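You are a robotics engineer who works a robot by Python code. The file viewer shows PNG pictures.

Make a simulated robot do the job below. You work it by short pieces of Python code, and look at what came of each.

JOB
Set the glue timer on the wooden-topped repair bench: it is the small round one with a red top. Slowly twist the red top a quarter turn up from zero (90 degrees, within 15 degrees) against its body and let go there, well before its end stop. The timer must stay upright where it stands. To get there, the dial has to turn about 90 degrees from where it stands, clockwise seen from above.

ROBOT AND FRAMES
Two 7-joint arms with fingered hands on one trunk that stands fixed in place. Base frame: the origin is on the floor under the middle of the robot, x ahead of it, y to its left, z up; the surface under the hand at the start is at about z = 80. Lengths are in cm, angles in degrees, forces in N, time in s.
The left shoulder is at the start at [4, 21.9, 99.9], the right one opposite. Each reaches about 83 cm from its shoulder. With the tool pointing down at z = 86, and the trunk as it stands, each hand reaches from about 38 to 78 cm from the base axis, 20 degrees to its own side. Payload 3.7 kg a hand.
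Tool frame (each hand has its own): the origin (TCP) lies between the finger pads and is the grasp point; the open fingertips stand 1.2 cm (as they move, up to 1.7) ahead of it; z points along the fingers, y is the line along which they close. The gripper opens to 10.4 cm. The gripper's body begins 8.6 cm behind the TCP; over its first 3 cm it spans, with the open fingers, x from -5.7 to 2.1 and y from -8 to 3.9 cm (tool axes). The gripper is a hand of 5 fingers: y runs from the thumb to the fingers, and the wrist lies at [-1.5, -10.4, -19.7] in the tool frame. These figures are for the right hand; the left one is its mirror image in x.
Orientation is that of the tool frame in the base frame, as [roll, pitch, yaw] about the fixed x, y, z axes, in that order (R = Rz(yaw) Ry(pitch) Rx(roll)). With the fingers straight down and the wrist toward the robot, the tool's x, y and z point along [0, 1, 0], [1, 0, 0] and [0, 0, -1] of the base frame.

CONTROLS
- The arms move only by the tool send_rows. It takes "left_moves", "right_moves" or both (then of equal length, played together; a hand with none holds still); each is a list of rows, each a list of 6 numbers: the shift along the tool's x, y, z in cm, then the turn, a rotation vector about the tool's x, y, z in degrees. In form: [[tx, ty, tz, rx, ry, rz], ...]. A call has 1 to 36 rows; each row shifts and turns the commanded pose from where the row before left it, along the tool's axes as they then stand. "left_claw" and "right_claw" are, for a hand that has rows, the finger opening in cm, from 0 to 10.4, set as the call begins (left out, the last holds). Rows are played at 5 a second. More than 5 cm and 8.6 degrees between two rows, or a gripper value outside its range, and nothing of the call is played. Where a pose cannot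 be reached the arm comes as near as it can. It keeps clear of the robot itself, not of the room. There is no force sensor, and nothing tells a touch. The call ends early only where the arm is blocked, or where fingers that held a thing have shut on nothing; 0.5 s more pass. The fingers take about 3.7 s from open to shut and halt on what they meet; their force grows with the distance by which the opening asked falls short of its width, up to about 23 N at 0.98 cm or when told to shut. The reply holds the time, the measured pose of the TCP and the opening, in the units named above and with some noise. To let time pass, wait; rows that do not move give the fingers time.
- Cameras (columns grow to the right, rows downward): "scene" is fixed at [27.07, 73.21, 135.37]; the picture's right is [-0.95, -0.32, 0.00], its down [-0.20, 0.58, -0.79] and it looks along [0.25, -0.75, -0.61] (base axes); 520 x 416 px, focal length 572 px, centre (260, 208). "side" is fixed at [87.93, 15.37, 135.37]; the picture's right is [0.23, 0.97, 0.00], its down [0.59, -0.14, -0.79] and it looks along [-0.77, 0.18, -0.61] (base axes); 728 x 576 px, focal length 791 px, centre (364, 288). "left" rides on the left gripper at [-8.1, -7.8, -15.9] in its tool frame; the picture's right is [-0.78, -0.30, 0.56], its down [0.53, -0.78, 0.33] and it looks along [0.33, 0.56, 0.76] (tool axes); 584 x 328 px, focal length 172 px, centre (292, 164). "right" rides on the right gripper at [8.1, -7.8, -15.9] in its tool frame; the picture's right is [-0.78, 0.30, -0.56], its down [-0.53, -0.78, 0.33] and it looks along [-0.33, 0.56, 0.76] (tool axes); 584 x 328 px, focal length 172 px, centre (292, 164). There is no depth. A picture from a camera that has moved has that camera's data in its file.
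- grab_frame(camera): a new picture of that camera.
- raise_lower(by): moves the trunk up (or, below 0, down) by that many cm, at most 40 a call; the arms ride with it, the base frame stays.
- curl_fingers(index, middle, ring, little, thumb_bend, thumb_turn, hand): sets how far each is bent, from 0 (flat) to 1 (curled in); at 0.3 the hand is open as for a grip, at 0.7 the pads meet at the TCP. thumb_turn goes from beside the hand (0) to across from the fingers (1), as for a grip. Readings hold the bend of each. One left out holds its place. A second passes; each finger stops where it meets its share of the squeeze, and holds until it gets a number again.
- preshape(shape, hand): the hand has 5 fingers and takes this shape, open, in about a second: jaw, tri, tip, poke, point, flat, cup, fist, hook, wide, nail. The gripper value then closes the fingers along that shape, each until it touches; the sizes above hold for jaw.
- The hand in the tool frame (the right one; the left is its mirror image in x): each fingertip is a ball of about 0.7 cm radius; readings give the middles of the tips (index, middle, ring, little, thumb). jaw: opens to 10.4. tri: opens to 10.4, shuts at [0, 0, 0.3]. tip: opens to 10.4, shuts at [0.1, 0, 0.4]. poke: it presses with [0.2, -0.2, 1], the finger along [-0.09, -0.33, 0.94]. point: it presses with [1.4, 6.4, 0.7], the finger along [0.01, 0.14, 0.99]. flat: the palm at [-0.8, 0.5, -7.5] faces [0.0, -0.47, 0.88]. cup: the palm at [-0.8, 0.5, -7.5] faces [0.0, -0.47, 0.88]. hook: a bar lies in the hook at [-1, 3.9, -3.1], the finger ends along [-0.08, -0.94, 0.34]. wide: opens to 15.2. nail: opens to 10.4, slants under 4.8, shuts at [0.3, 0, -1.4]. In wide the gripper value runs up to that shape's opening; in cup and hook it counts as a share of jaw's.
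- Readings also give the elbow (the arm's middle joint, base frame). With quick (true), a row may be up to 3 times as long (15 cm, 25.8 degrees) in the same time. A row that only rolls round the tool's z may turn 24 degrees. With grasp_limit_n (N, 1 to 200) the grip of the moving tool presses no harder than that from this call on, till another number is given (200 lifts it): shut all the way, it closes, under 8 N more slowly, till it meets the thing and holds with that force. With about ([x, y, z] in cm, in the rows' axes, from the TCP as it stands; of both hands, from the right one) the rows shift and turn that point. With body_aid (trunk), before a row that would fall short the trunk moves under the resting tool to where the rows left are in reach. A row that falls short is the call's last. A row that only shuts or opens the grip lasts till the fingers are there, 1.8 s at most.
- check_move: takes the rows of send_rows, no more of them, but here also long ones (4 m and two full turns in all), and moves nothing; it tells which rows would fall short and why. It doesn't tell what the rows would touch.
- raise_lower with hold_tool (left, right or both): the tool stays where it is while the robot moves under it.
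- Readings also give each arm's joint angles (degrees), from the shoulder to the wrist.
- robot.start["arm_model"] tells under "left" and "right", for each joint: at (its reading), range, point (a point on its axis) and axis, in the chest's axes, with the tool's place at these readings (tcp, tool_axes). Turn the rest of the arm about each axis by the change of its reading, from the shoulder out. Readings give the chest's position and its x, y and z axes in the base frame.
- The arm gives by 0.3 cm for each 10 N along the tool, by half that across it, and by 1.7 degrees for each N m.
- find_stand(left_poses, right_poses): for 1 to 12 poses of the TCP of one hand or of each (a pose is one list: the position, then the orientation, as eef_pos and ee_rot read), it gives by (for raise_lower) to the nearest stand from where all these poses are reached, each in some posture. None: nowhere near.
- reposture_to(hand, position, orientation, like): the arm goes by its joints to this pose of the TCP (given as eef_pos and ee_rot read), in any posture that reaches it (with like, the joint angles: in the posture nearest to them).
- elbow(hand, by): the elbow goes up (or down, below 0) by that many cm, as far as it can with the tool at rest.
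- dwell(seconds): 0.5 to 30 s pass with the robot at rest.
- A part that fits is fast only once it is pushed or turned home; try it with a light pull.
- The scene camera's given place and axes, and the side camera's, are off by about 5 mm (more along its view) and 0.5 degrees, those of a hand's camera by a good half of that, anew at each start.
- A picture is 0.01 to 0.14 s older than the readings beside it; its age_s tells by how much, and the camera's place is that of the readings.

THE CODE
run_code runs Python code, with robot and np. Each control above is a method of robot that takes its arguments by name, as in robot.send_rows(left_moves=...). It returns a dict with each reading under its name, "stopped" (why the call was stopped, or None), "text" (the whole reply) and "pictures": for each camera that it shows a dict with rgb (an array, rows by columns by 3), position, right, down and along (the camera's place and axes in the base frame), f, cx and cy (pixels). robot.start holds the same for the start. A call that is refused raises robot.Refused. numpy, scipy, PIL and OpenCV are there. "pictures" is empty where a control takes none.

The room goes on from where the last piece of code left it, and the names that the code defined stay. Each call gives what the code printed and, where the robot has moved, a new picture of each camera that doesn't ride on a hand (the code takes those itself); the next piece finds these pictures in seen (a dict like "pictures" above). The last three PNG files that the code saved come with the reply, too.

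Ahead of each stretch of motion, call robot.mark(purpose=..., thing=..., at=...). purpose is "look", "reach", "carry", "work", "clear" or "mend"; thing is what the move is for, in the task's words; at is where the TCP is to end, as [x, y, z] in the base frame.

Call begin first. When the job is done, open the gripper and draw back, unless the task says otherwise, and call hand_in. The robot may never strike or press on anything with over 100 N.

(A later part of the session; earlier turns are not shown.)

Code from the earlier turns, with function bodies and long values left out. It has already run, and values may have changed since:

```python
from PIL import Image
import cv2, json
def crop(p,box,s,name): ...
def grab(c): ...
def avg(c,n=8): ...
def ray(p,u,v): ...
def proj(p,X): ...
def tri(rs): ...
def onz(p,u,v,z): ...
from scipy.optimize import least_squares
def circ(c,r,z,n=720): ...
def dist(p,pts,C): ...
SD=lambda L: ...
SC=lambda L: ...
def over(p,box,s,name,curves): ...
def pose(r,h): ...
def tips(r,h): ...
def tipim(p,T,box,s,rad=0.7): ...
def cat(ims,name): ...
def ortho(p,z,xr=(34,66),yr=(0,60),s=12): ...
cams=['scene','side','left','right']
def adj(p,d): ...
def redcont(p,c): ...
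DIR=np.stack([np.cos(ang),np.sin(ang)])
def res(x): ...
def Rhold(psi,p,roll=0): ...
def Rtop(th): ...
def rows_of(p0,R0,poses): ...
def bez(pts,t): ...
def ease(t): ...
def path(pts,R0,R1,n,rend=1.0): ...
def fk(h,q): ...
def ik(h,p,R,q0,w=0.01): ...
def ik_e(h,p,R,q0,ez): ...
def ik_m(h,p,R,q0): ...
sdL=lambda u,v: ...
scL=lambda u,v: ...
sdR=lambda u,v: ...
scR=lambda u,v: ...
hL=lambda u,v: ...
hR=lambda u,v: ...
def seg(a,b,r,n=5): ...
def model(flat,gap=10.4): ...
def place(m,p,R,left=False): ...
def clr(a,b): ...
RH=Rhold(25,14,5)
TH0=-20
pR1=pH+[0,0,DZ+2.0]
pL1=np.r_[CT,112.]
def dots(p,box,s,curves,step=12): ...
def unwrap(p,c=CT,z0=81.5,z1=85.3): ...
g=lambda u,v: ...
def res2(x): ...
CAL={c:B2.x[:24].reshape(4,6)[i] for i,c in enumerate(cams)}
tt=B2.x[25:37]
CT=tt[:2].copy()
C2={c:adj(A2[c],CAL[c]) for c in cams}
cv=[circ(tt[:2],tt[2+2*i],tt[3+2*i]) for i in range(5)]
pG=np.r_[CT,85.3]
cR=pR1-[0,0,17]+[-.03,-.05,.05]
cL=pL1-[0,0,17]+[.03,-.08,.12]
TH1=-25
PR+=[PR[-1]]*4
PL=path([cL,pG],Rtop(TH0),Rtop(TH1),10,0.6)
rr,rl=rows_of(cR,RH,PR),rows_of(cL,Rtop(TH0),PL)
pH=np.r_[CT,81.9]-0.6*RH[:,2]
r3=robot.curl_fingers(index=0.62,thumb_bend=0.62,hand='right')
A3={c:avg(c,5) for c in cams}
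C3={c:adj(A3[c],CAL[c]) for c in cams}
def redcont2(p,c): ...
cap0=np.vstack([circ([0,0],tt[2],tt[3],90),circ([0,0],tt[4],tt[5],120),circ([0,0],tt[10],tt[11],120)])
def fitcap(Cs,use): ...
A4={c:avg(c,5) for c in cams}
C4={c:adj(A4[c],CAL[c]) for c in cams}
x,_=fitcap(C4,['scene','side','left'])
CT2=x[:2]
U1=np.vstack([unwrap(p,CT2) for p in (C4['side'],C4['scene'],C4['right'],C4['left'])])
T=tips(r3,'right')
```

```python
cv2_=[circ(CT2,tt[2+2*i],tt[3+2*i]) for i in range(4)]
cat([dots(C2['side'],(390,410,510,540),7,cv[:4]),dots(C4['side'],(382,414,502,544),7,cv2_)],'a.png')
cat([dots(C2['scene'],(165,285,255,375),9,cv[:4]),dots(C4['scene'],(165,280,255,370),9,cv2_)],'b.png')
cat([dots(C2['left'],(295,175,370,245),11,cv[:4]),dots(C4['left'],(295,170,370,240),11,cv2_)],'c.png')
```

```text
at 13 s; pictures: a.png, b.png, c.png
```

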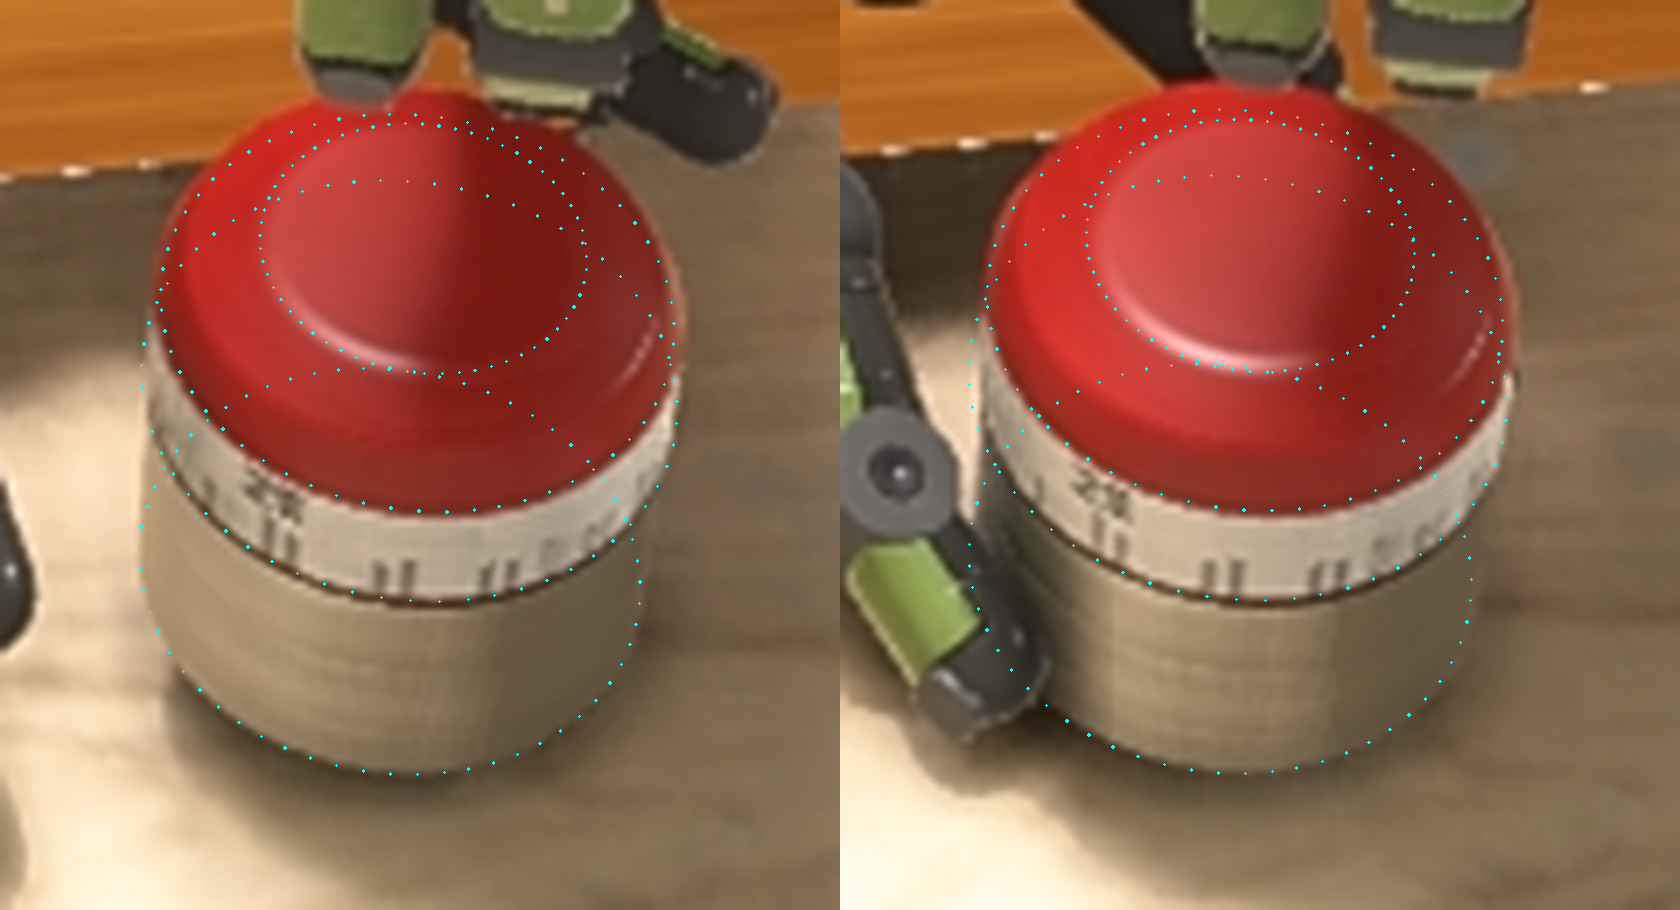

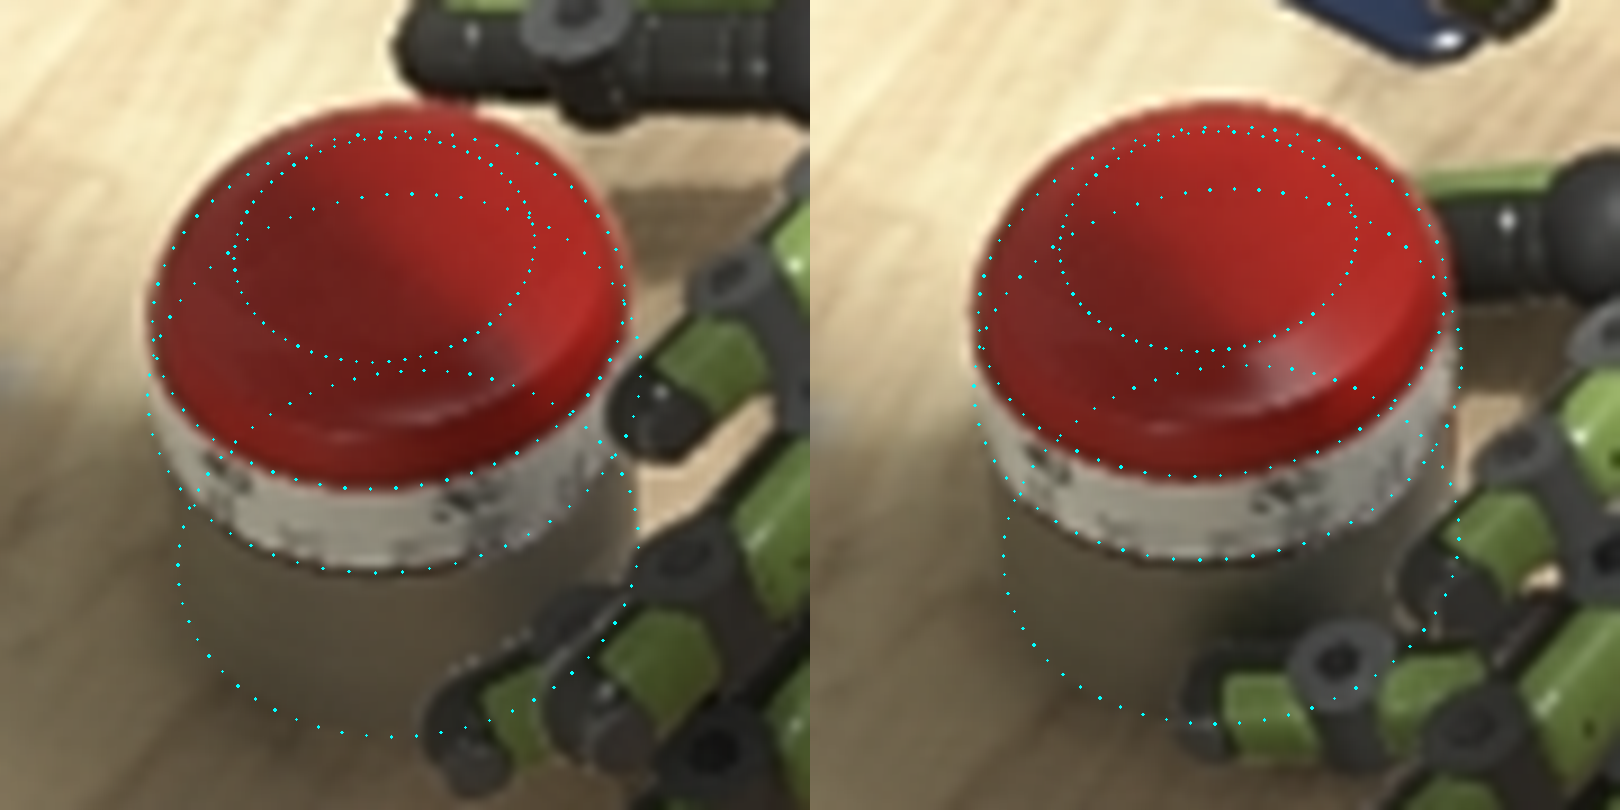

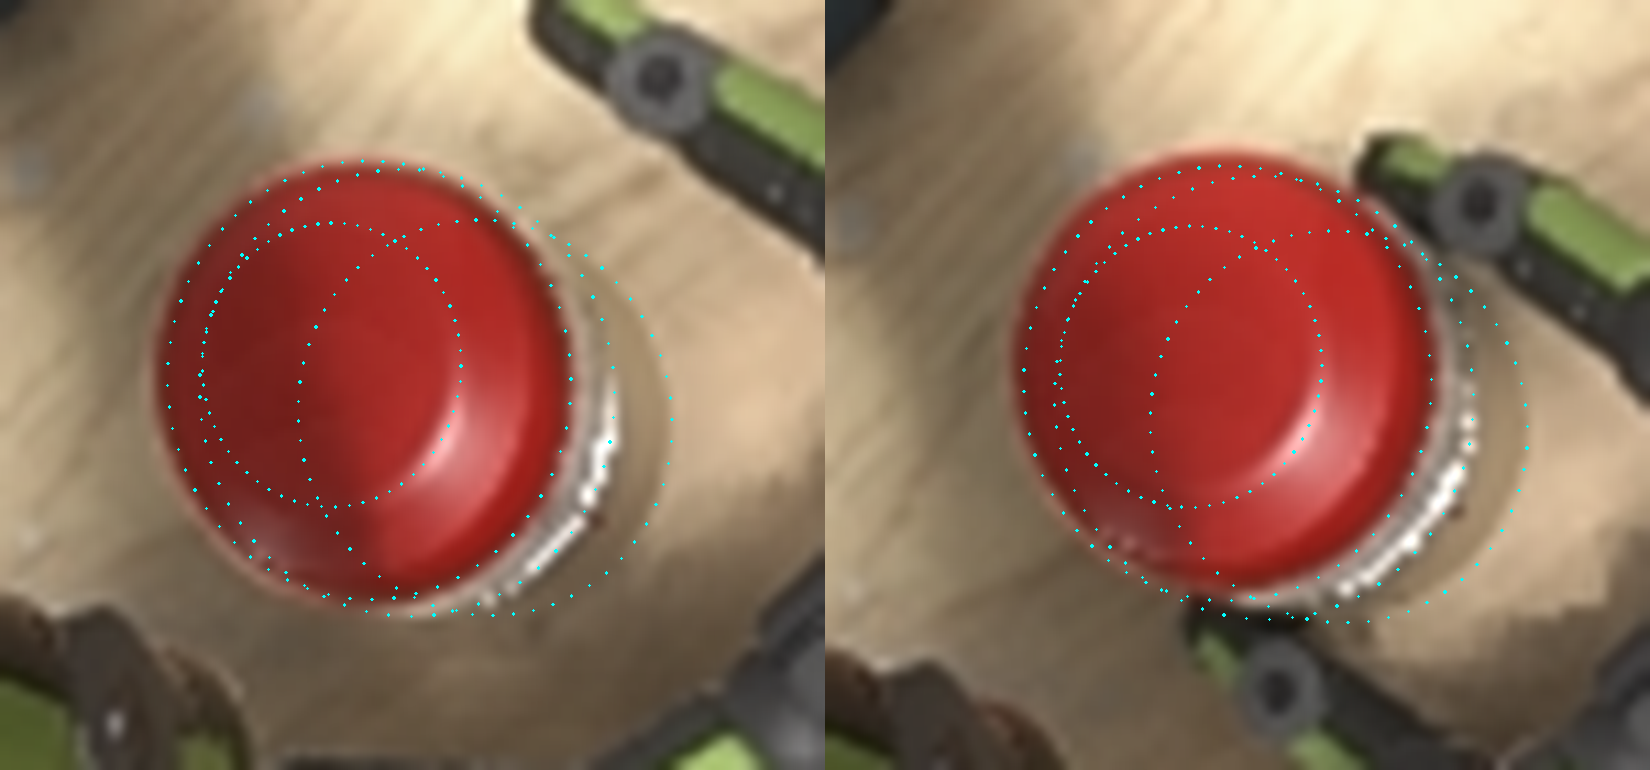

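```python
CT2=np.array([47.29,31.41]);pG=np.r_[CT2,85.3];cL=np.array([47.2,32.2,95.12]);TH1=-24
PL=path([cL,pG+[0.3,-0.3,6],pG],Rtop(TH0),Rtop(TH1),10,0.6)
robot.mark(purpose='reach',thing="glue timer's red top",at=[float(a) for a in pG])
r4=robot.send_rows(left_moves=rows_of(cL,Rtop(TH0),PL));print(r4['stopped'],r4['left_eef_pos'],r4['left_ee_rot'],r4['right_fingertips'],r4['right_finger_gap'])
def look(n=4):
    return {c:adj(avg(c,n),CAL[c]) for c in cams}
def show(C,c=None):
    c=CT2 if c is None else c
    k=[circ(c,tt[2+2*i],tt[3+2*i]) for i in (1,2)]
    dots(C['left'],(220,120,400,300),5,k,24).save('a.png')
    cat([dots(C['side'],(360,390,520,540),5,k,24),dots(C['scene'],(155,265,280,390),6,k,24)],'b.png')
    Image.fromarray(np.vstack([unwrap(C[q],c) for q in ('side','scene','right','left')])).save('c.png')
C5=look();show(C5)
```

```text
None [47.29, 31.37, 85.24] [-179.8, 0.2, 66.0] [[0.56, 2.05, 0.61], [-1.05, 10.33, -1.75], [-3.27, 9.64, -2.07], [-5.3, 7.49, -3.43], [0.38, -5.23, 0.17]] 5.71
at 16 s; pictures: scene, side, a.png, b.png, c.png
```

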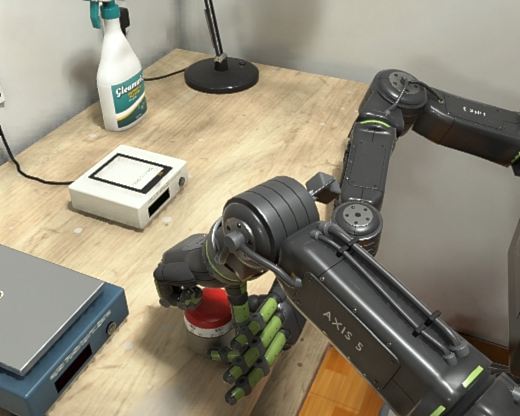

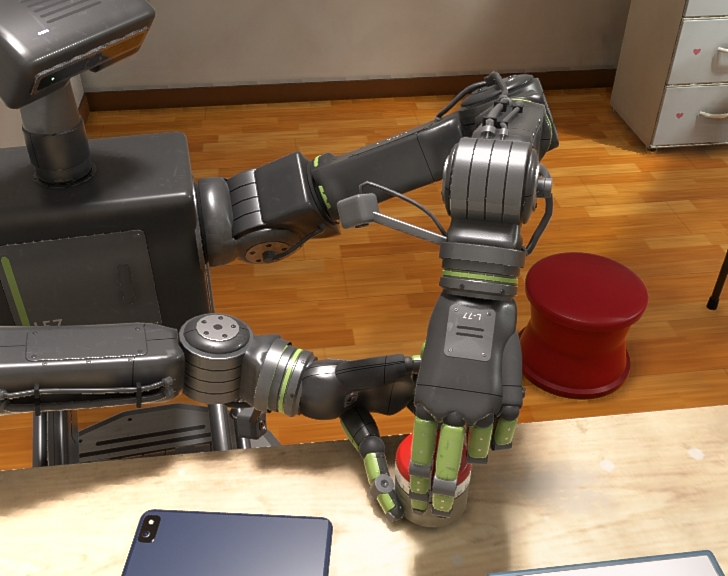

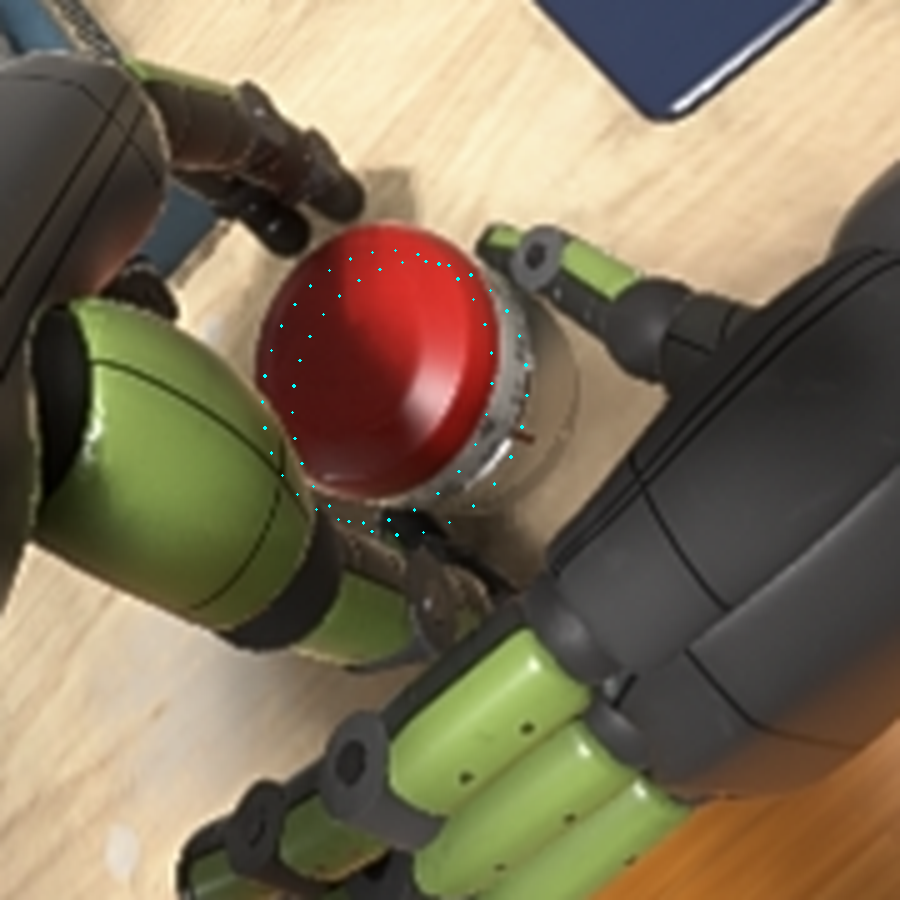

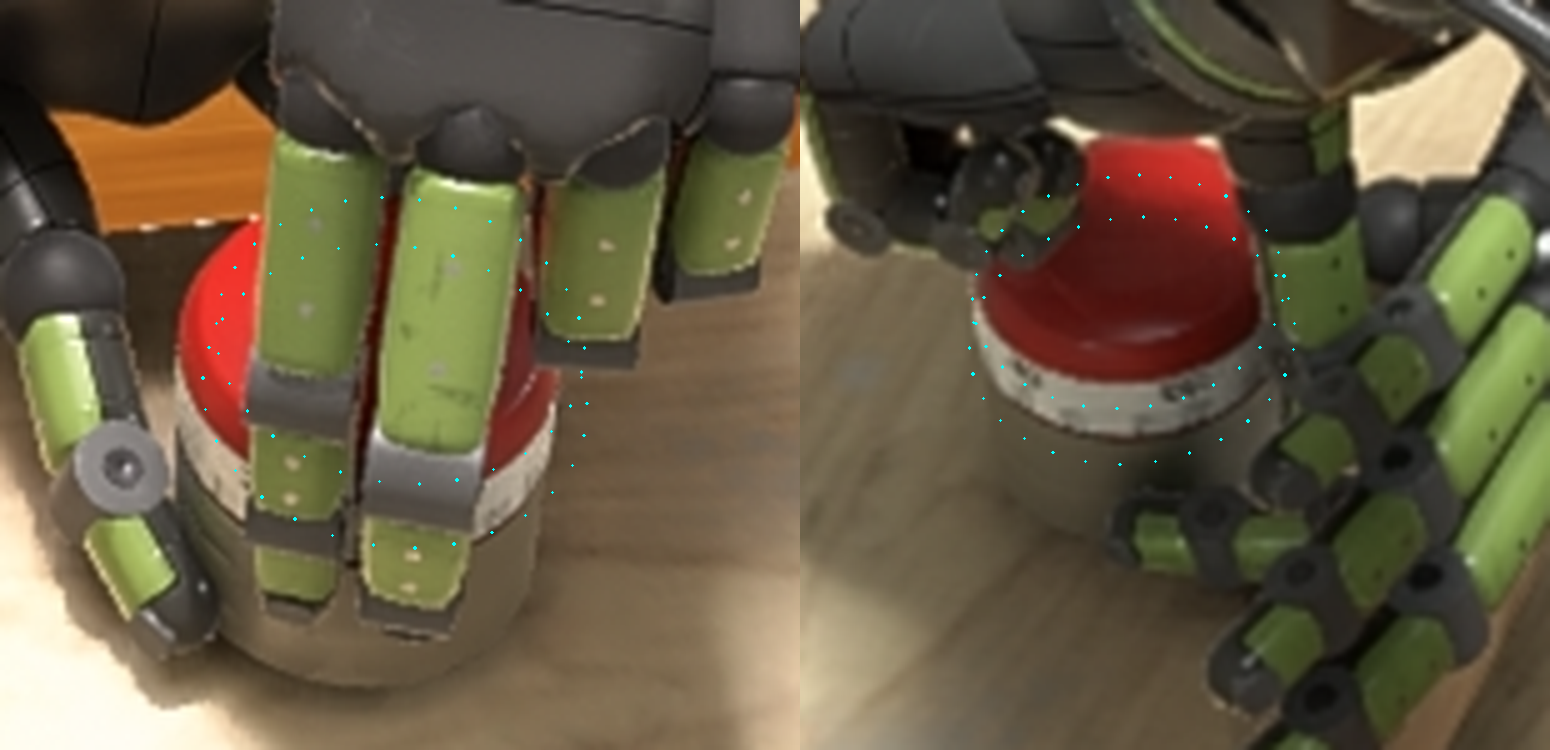

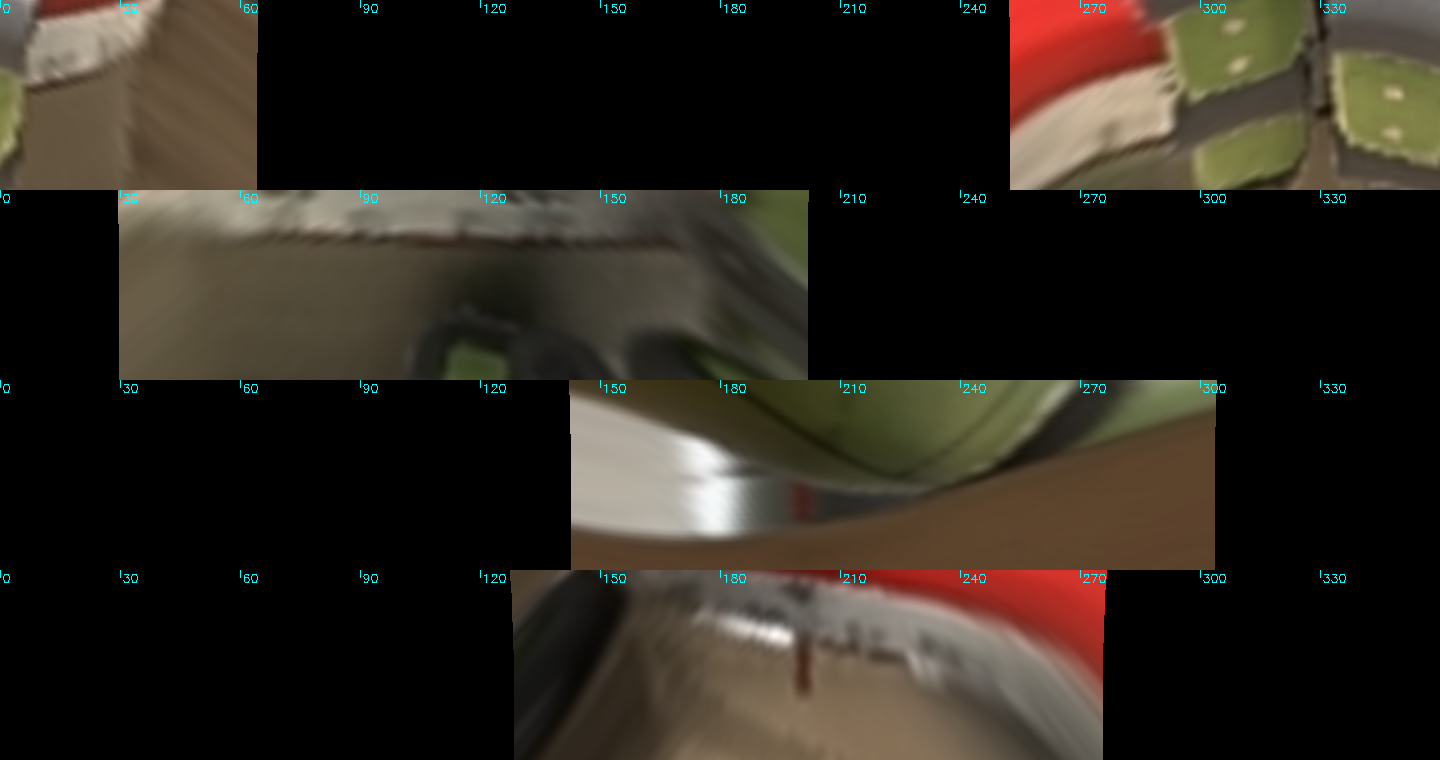

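```python
print(r4['text'])
L=lambda u,v:(220+u/5,120+v/5);SDp=lambda u,v:(360+u/5,390+v/5);SCp=lambda u,v:(155+(u-800)/6,265+v/6)
pts=[('scene',SCp(*q),2) for q in [(1000,385),(1040,420),(1090,434),(1130,436),(1180,428),(1230,402)]]+[('scene',SCp(*q),1) for q in [(1000,335),(1050,368),(1120,381),(1190,370),(1240,340)]]
pts+=[('side',SDp(*q),2) for q in [(190,470),(230,515),(490,532),(525,502)]]+[('side',SDp(*q),1) for q in [(195,405),(235,450),(495,477),(535,437)]]
pts+=[('left',L(*q),1) for q in [(500,340),(485,405),(450,462),(405,493)]]
s=least_squares(lambda x:[np.linalg.norm(onz(C5[c],*q,tt[3+2*i])[:2]-x)-tt[2+2*i] for c,q,i in pts],CT2);print(s.x,s.fun)
T=tips(r4,'right');print((T[0]+T[4])/2)
show(C5,s.x)
```

```text
clock: 15.9
left_eef_pos: [47.29, 31.37, 85.24]
left_ee_rot: [-179.8, 0.2, 66.0]
left_finger_gap: 8.51
left_shape: tri
left_bend: [0.38, 0.38, 0.95, 0.96, 0.37, 0.98]
left_fingertips: [[-0.85, 4.84, 0.37], [0.88, 4.88, 0.38], [2.5, -0.79, -5.6], [3.59, -0.8, -6.21], [0.05, -4.82, 0.36]]
left_joint angles: [-27.9, 118.7, 50.7, 96.9, 114.8, -67.8, 5.6]
left_elbow: [12.83, 48.96, 96.84]
right_eef_pos: [46.51, 31.96, 81.94]
right_ee_rot: [160.9, 75.1, -174.8]
right_finger_gap: 5.71
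right_shape: fingers
right_bend: [0.58, 0.02, 0.02, 0.02, 0.06, 1.0]
right_fingertips: [[0.56, 2.05, 0.61], [-1.05, 10.33, -1.75], [-3.27, 9.64, -2.07], [-5.3, 7.49, -3.43], [0.38, -5.23, 0.17]]
right_joint angles: [107.6, -9.5, -98.6, 87.1, -163.2, 31.1, -161.1]
right_elbow: [33.59, -14.65, 92.09]
left joints allow a turn about the tool's z of: [90.0, -110.0]
trunk travel left (down, up): [-6.6, 40.5]
chest position: [0.14, 0.28, 82.89]
chest axes: [[1.0, 0.0, -0.0008], [0.0, 1.0, -0.0027], [0.0008, 0.0027, 1.0]]
[47.54 30.79] [-0.08  0.02 -0.01 -0.01 -0.02 -0.1  -0.01 -0.02 -0.    0.03 -0.01 -0.01 -0.03 -0.07 -0.06  0.05 -0.01  0.08  0.05 -0.05 -0.08  0.04  0.13]
[47.37 30.66 81.26]
at 16 s; pictures: a.png, b.png, c.png
```

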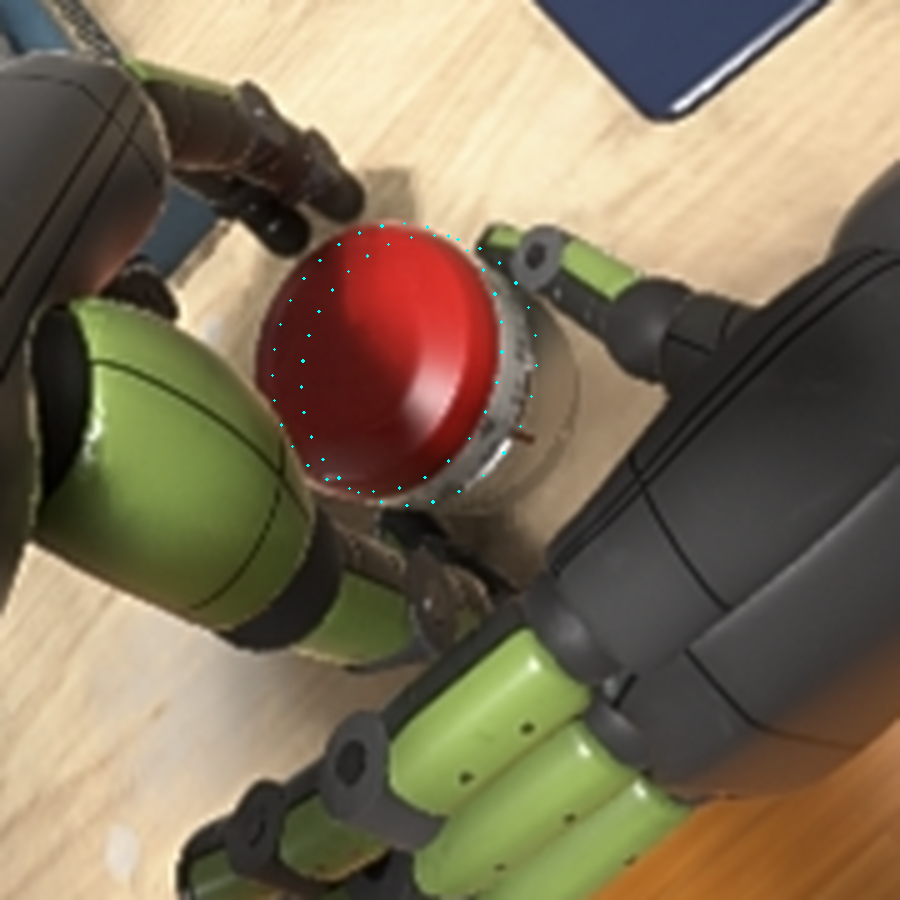

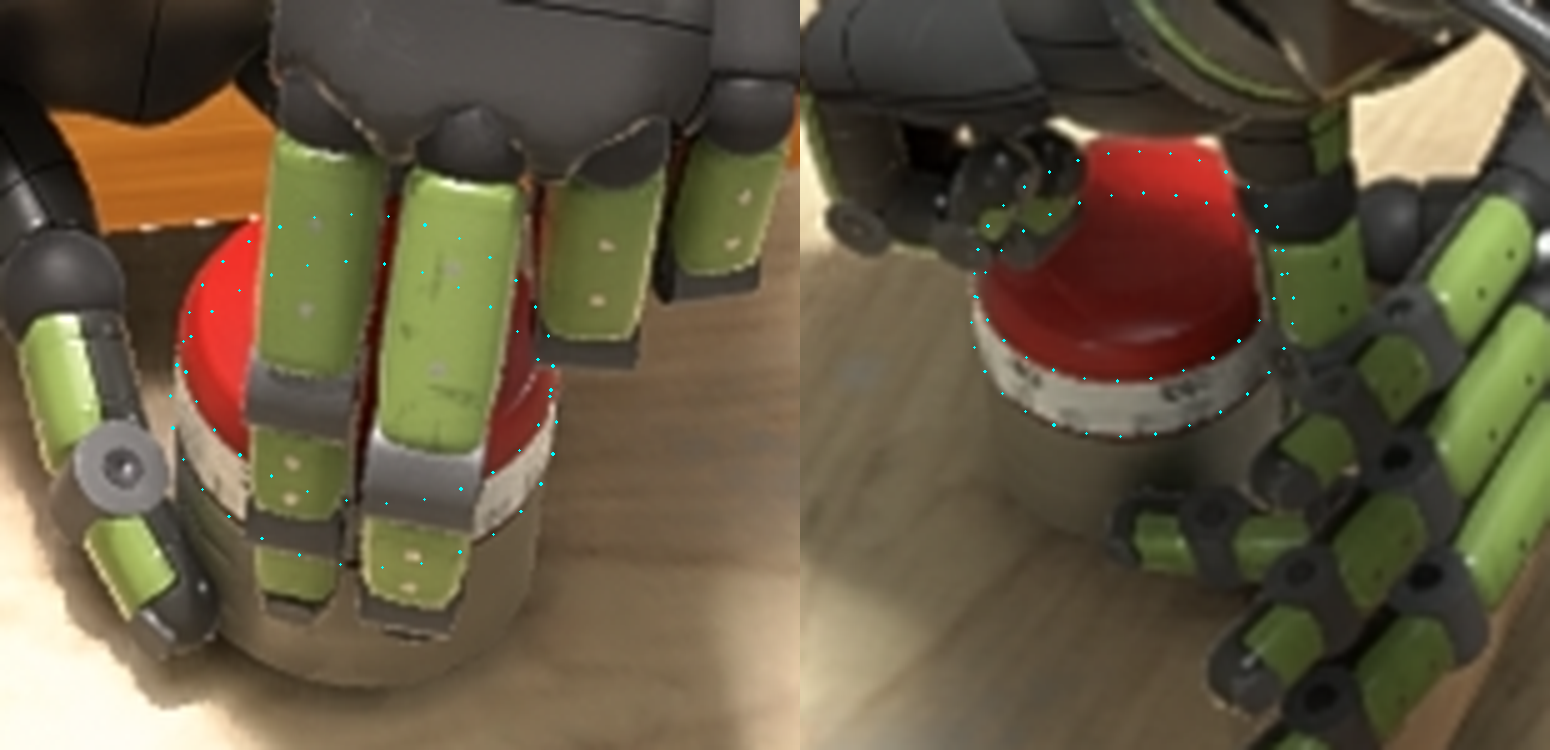

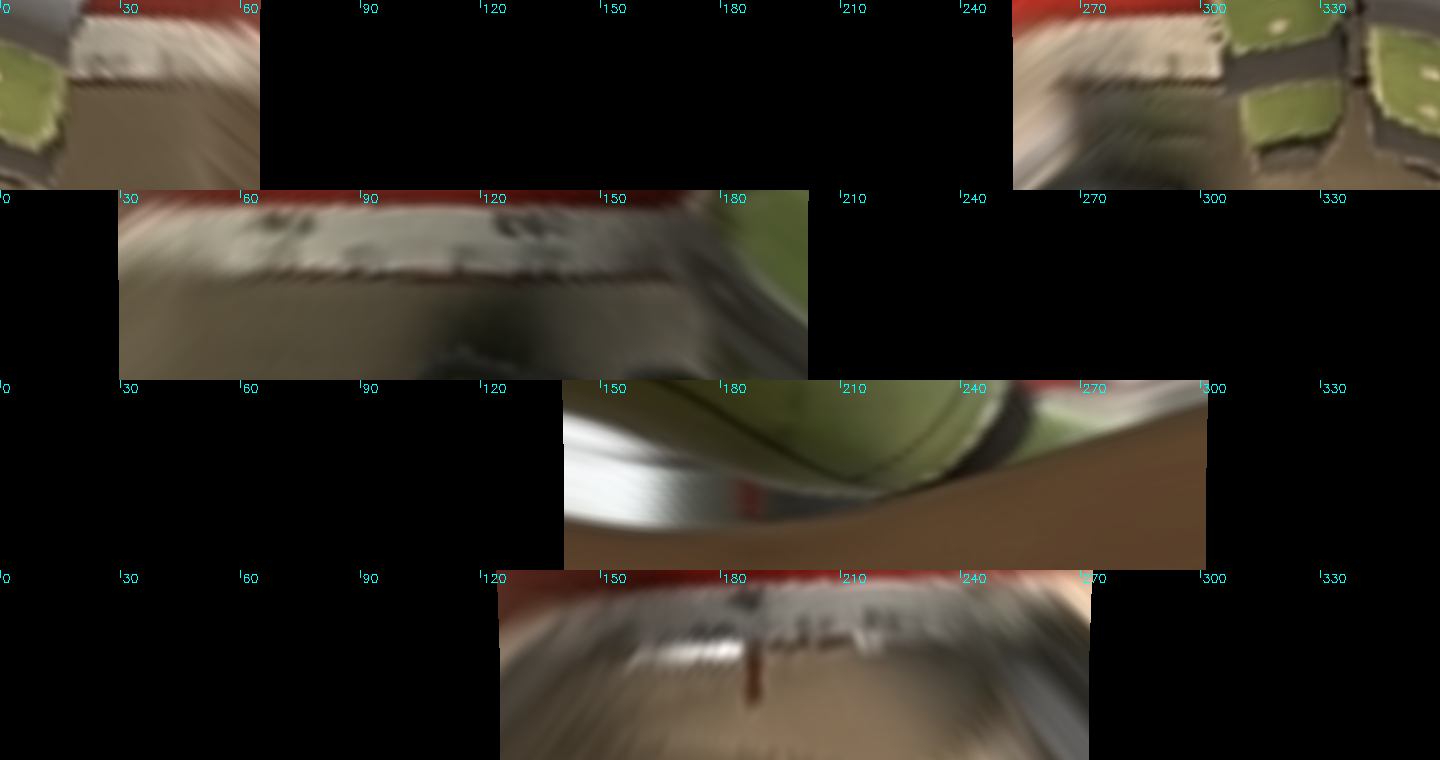

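```python
now=np.array([47.52,30.84]);dR=np.r_[CT-now,0];pG2=np.r_[CT,85.3]
rr=rows_of(pH,RH,path([pH,pH+dR],RH,RH,5));rl=rows_of(pG,Rtop(TH1),path([pG,pG2],Rtop(TH1),Rtop(TH1),5))
t=robot.check_move(right_moves=rr,left_moves=rl)['text'];print(t);assert t.startswith('every row')
robot.mark(purpose='mend',thing="glue timer",at=[float(a) for a in pH+dR])
r5=robot.send_rows(right_moves=rr,left_moves=rl);print(r5['text'])
pH=pH+dR;pG=pG2
T=tips(r5,'right');print((T[0]+T[4])/2)
C6=look();show(C6,CT)
```

```text
every row is in reach
left fingertips at the last pose, as now bent (base frame): [[51.1, 29.5, 84.8], [51.9, 31.1, 84.8], [47.4, 34.9, 90.8], [47.8, 35.9, 91.4], [42.6, 34.3, 84.9]]
right fingertips at the last pose, as now bent (base frame): [[45.7, 35.5, 81.5], [40.8, 42.2, 84.4], [41.3, 41.4, 86.5], [41.4, 39.0, 88.7], [48.3, 28.8, 81.2]]
clock: 17.2
left_eef_pos: [47.01, 32.28, 85.28]
left_ee_rot: [-179.8, 0.2, 66.0]
left_finger_gap: 8.51
left_shape: tri
left_bend: [0.38, 0.38, 0.95, 0.96, 0.37, 0.98]
left_fingertips: [[-0.85, 4.84, 0.37], [0.88, 4.88, 0.38], [2.5, -0.79, -5.6], [3.59, -0.8, -6.21], [0.05, -4.82, 0.36]]
left_joint angles: [-27.5, 117.7, 50.4, 96.4, 114.8, -68.6, 4.2]
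left_elbow: [12.5, 49.36, 96.67]
right_eef_pos: [46.15, 33.45, 82.04]
right_ee_rot: [160.9, 75.1, -174.8]
right_finger_gap: 5.71
right_shape: fingers
right_bend: [0.58, 0.02, 0.02, 0.02, 0.05, 1.0]
right_fingertips: [[0.56, 2.05, 0.61], [-1.05, 10.33, -1.75], [-3.27, 9.64, -2.07], [-5.3, 7.49, -3.43], [0.38, -5.23, 0.17]]
right_joint angles: [107.8, -12.1, -98.6, 84.7, -162.7, 31.2, -161.1]
right_elbow: [33.36, -13.21, 91.97]
left joints allow a turn about the tool's z of: [90.0, -120.0]
right joints allow a turn about the tool's z of: [0.0, -20.0]
trunk travel left (down, up): [-6.6, 40.5]
chest position: [0.14, 0.29, 82.89]
chest axes: [[1.0, 0.0, -0.0008], [0.0, 1.0, -0.0028], [0.0008, 0.0028, 1.0]]
[47.01 32.15 81.36]
at 17 s; pictures: scene, side, a.png, b.png, c.png
```

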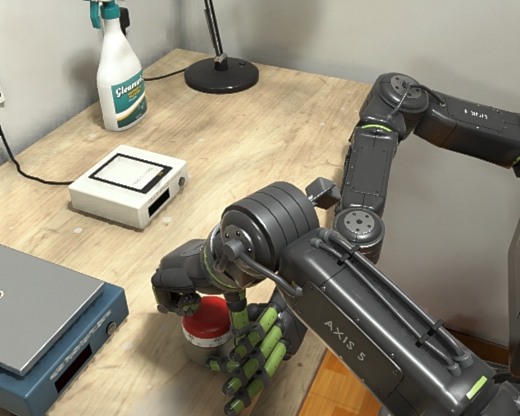

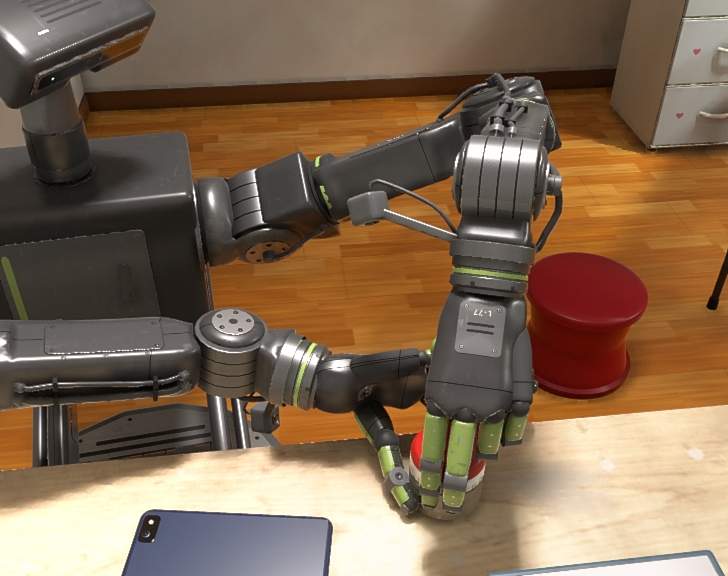

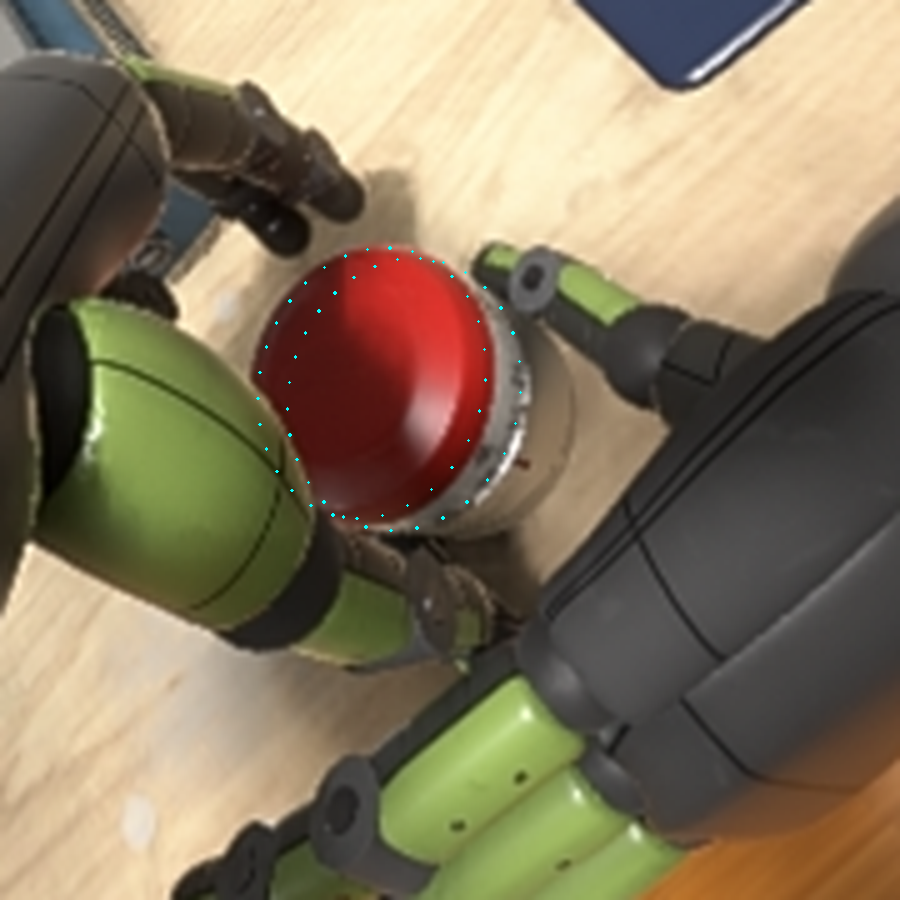

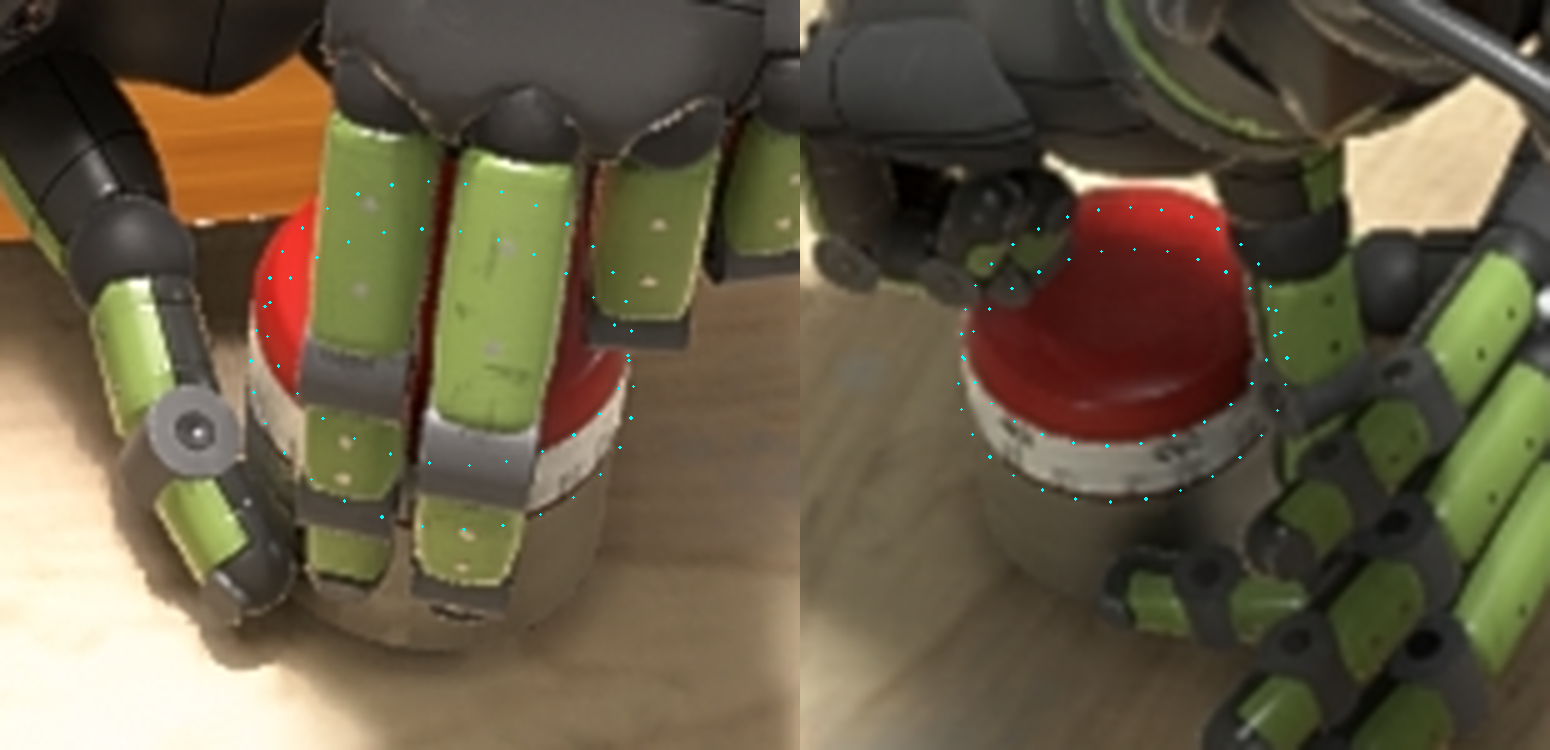

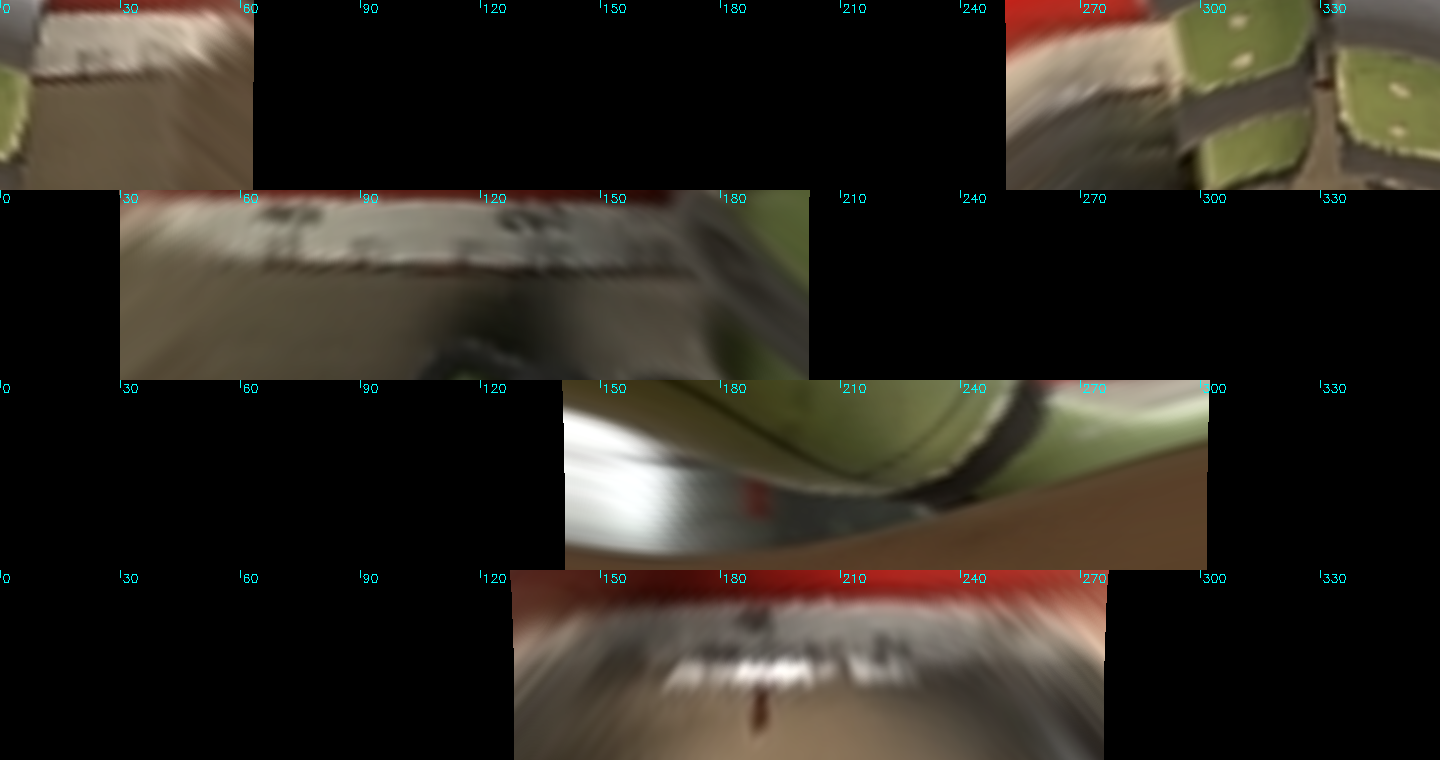

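```python
robot.mark(purpose='reach',thing="glue timer's red top",at=[float(a) for a in pG])
r6=robot.send_rows(left_moves=[[0]*6],left_claw=0,grasp_limit_n=12);print(r6['text'])
C7=look();show(C7,CT)
```

```text
clock: 19.9
left_eef_pos: [47.02, 32.25, 85.24]
left_ee_rot: [-179.8, 0.2, 66.0]
left_finger_gap: 5.54
left_shape: tri
left_bend: [0.49, 0.49, 0.99, 1.0, 0.48, 1.0]
left_fingertips: [[-0.87, 3.26, 0.46], [0.96, 3.41, 0.4], [2.52, -0.73, -6.11], [3.57, -0.83, -6.74], [-0.02, -3.62, 0.31]]
left_joint angles: [-27.6, 117.6, 50.4, 96.4, 114.8, -68.5, 4.3]
left_elbow: [12.5, 49.36, 96.67]
right_eef_pos: [46.14, 33.44, 82.04]
right_ee_rot: [160.9, 75.1, -174.8]
right_finger_gap: 5.71
right_shape: fingers
right_bend: [0.58, 0.02, 0.02, 0.02, 0.05, 1.0]
right_fingertips: [[0.56, 2.05, 0.61], [-1.05, 10.33, -1.75], [-3.27, 9.64, -2.07], [-5.3, 7.49, -3.43], [0.38, -5.23, 0.17]]
right_joint angles: [107.8, -12.0, -98.6, 84.7, -162.7, 31.2, -161.1]
right_elbow: [33.0, -13.38, 91.9]
left joints allow a turn about the tool's z of: [90.0, -120.0]
trunk travel left (down, up): [-6.6, 40.5]
chest position: [0.14, 0.29, 82.89]
chest axes: [[1.0, 0.0, -0.0008], [0.0, 1.0, -0.0028], [0.0008, 0.0028, 1.0]]
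at 20 s; pictures: scene, side, a.png, b.png, c.png
```

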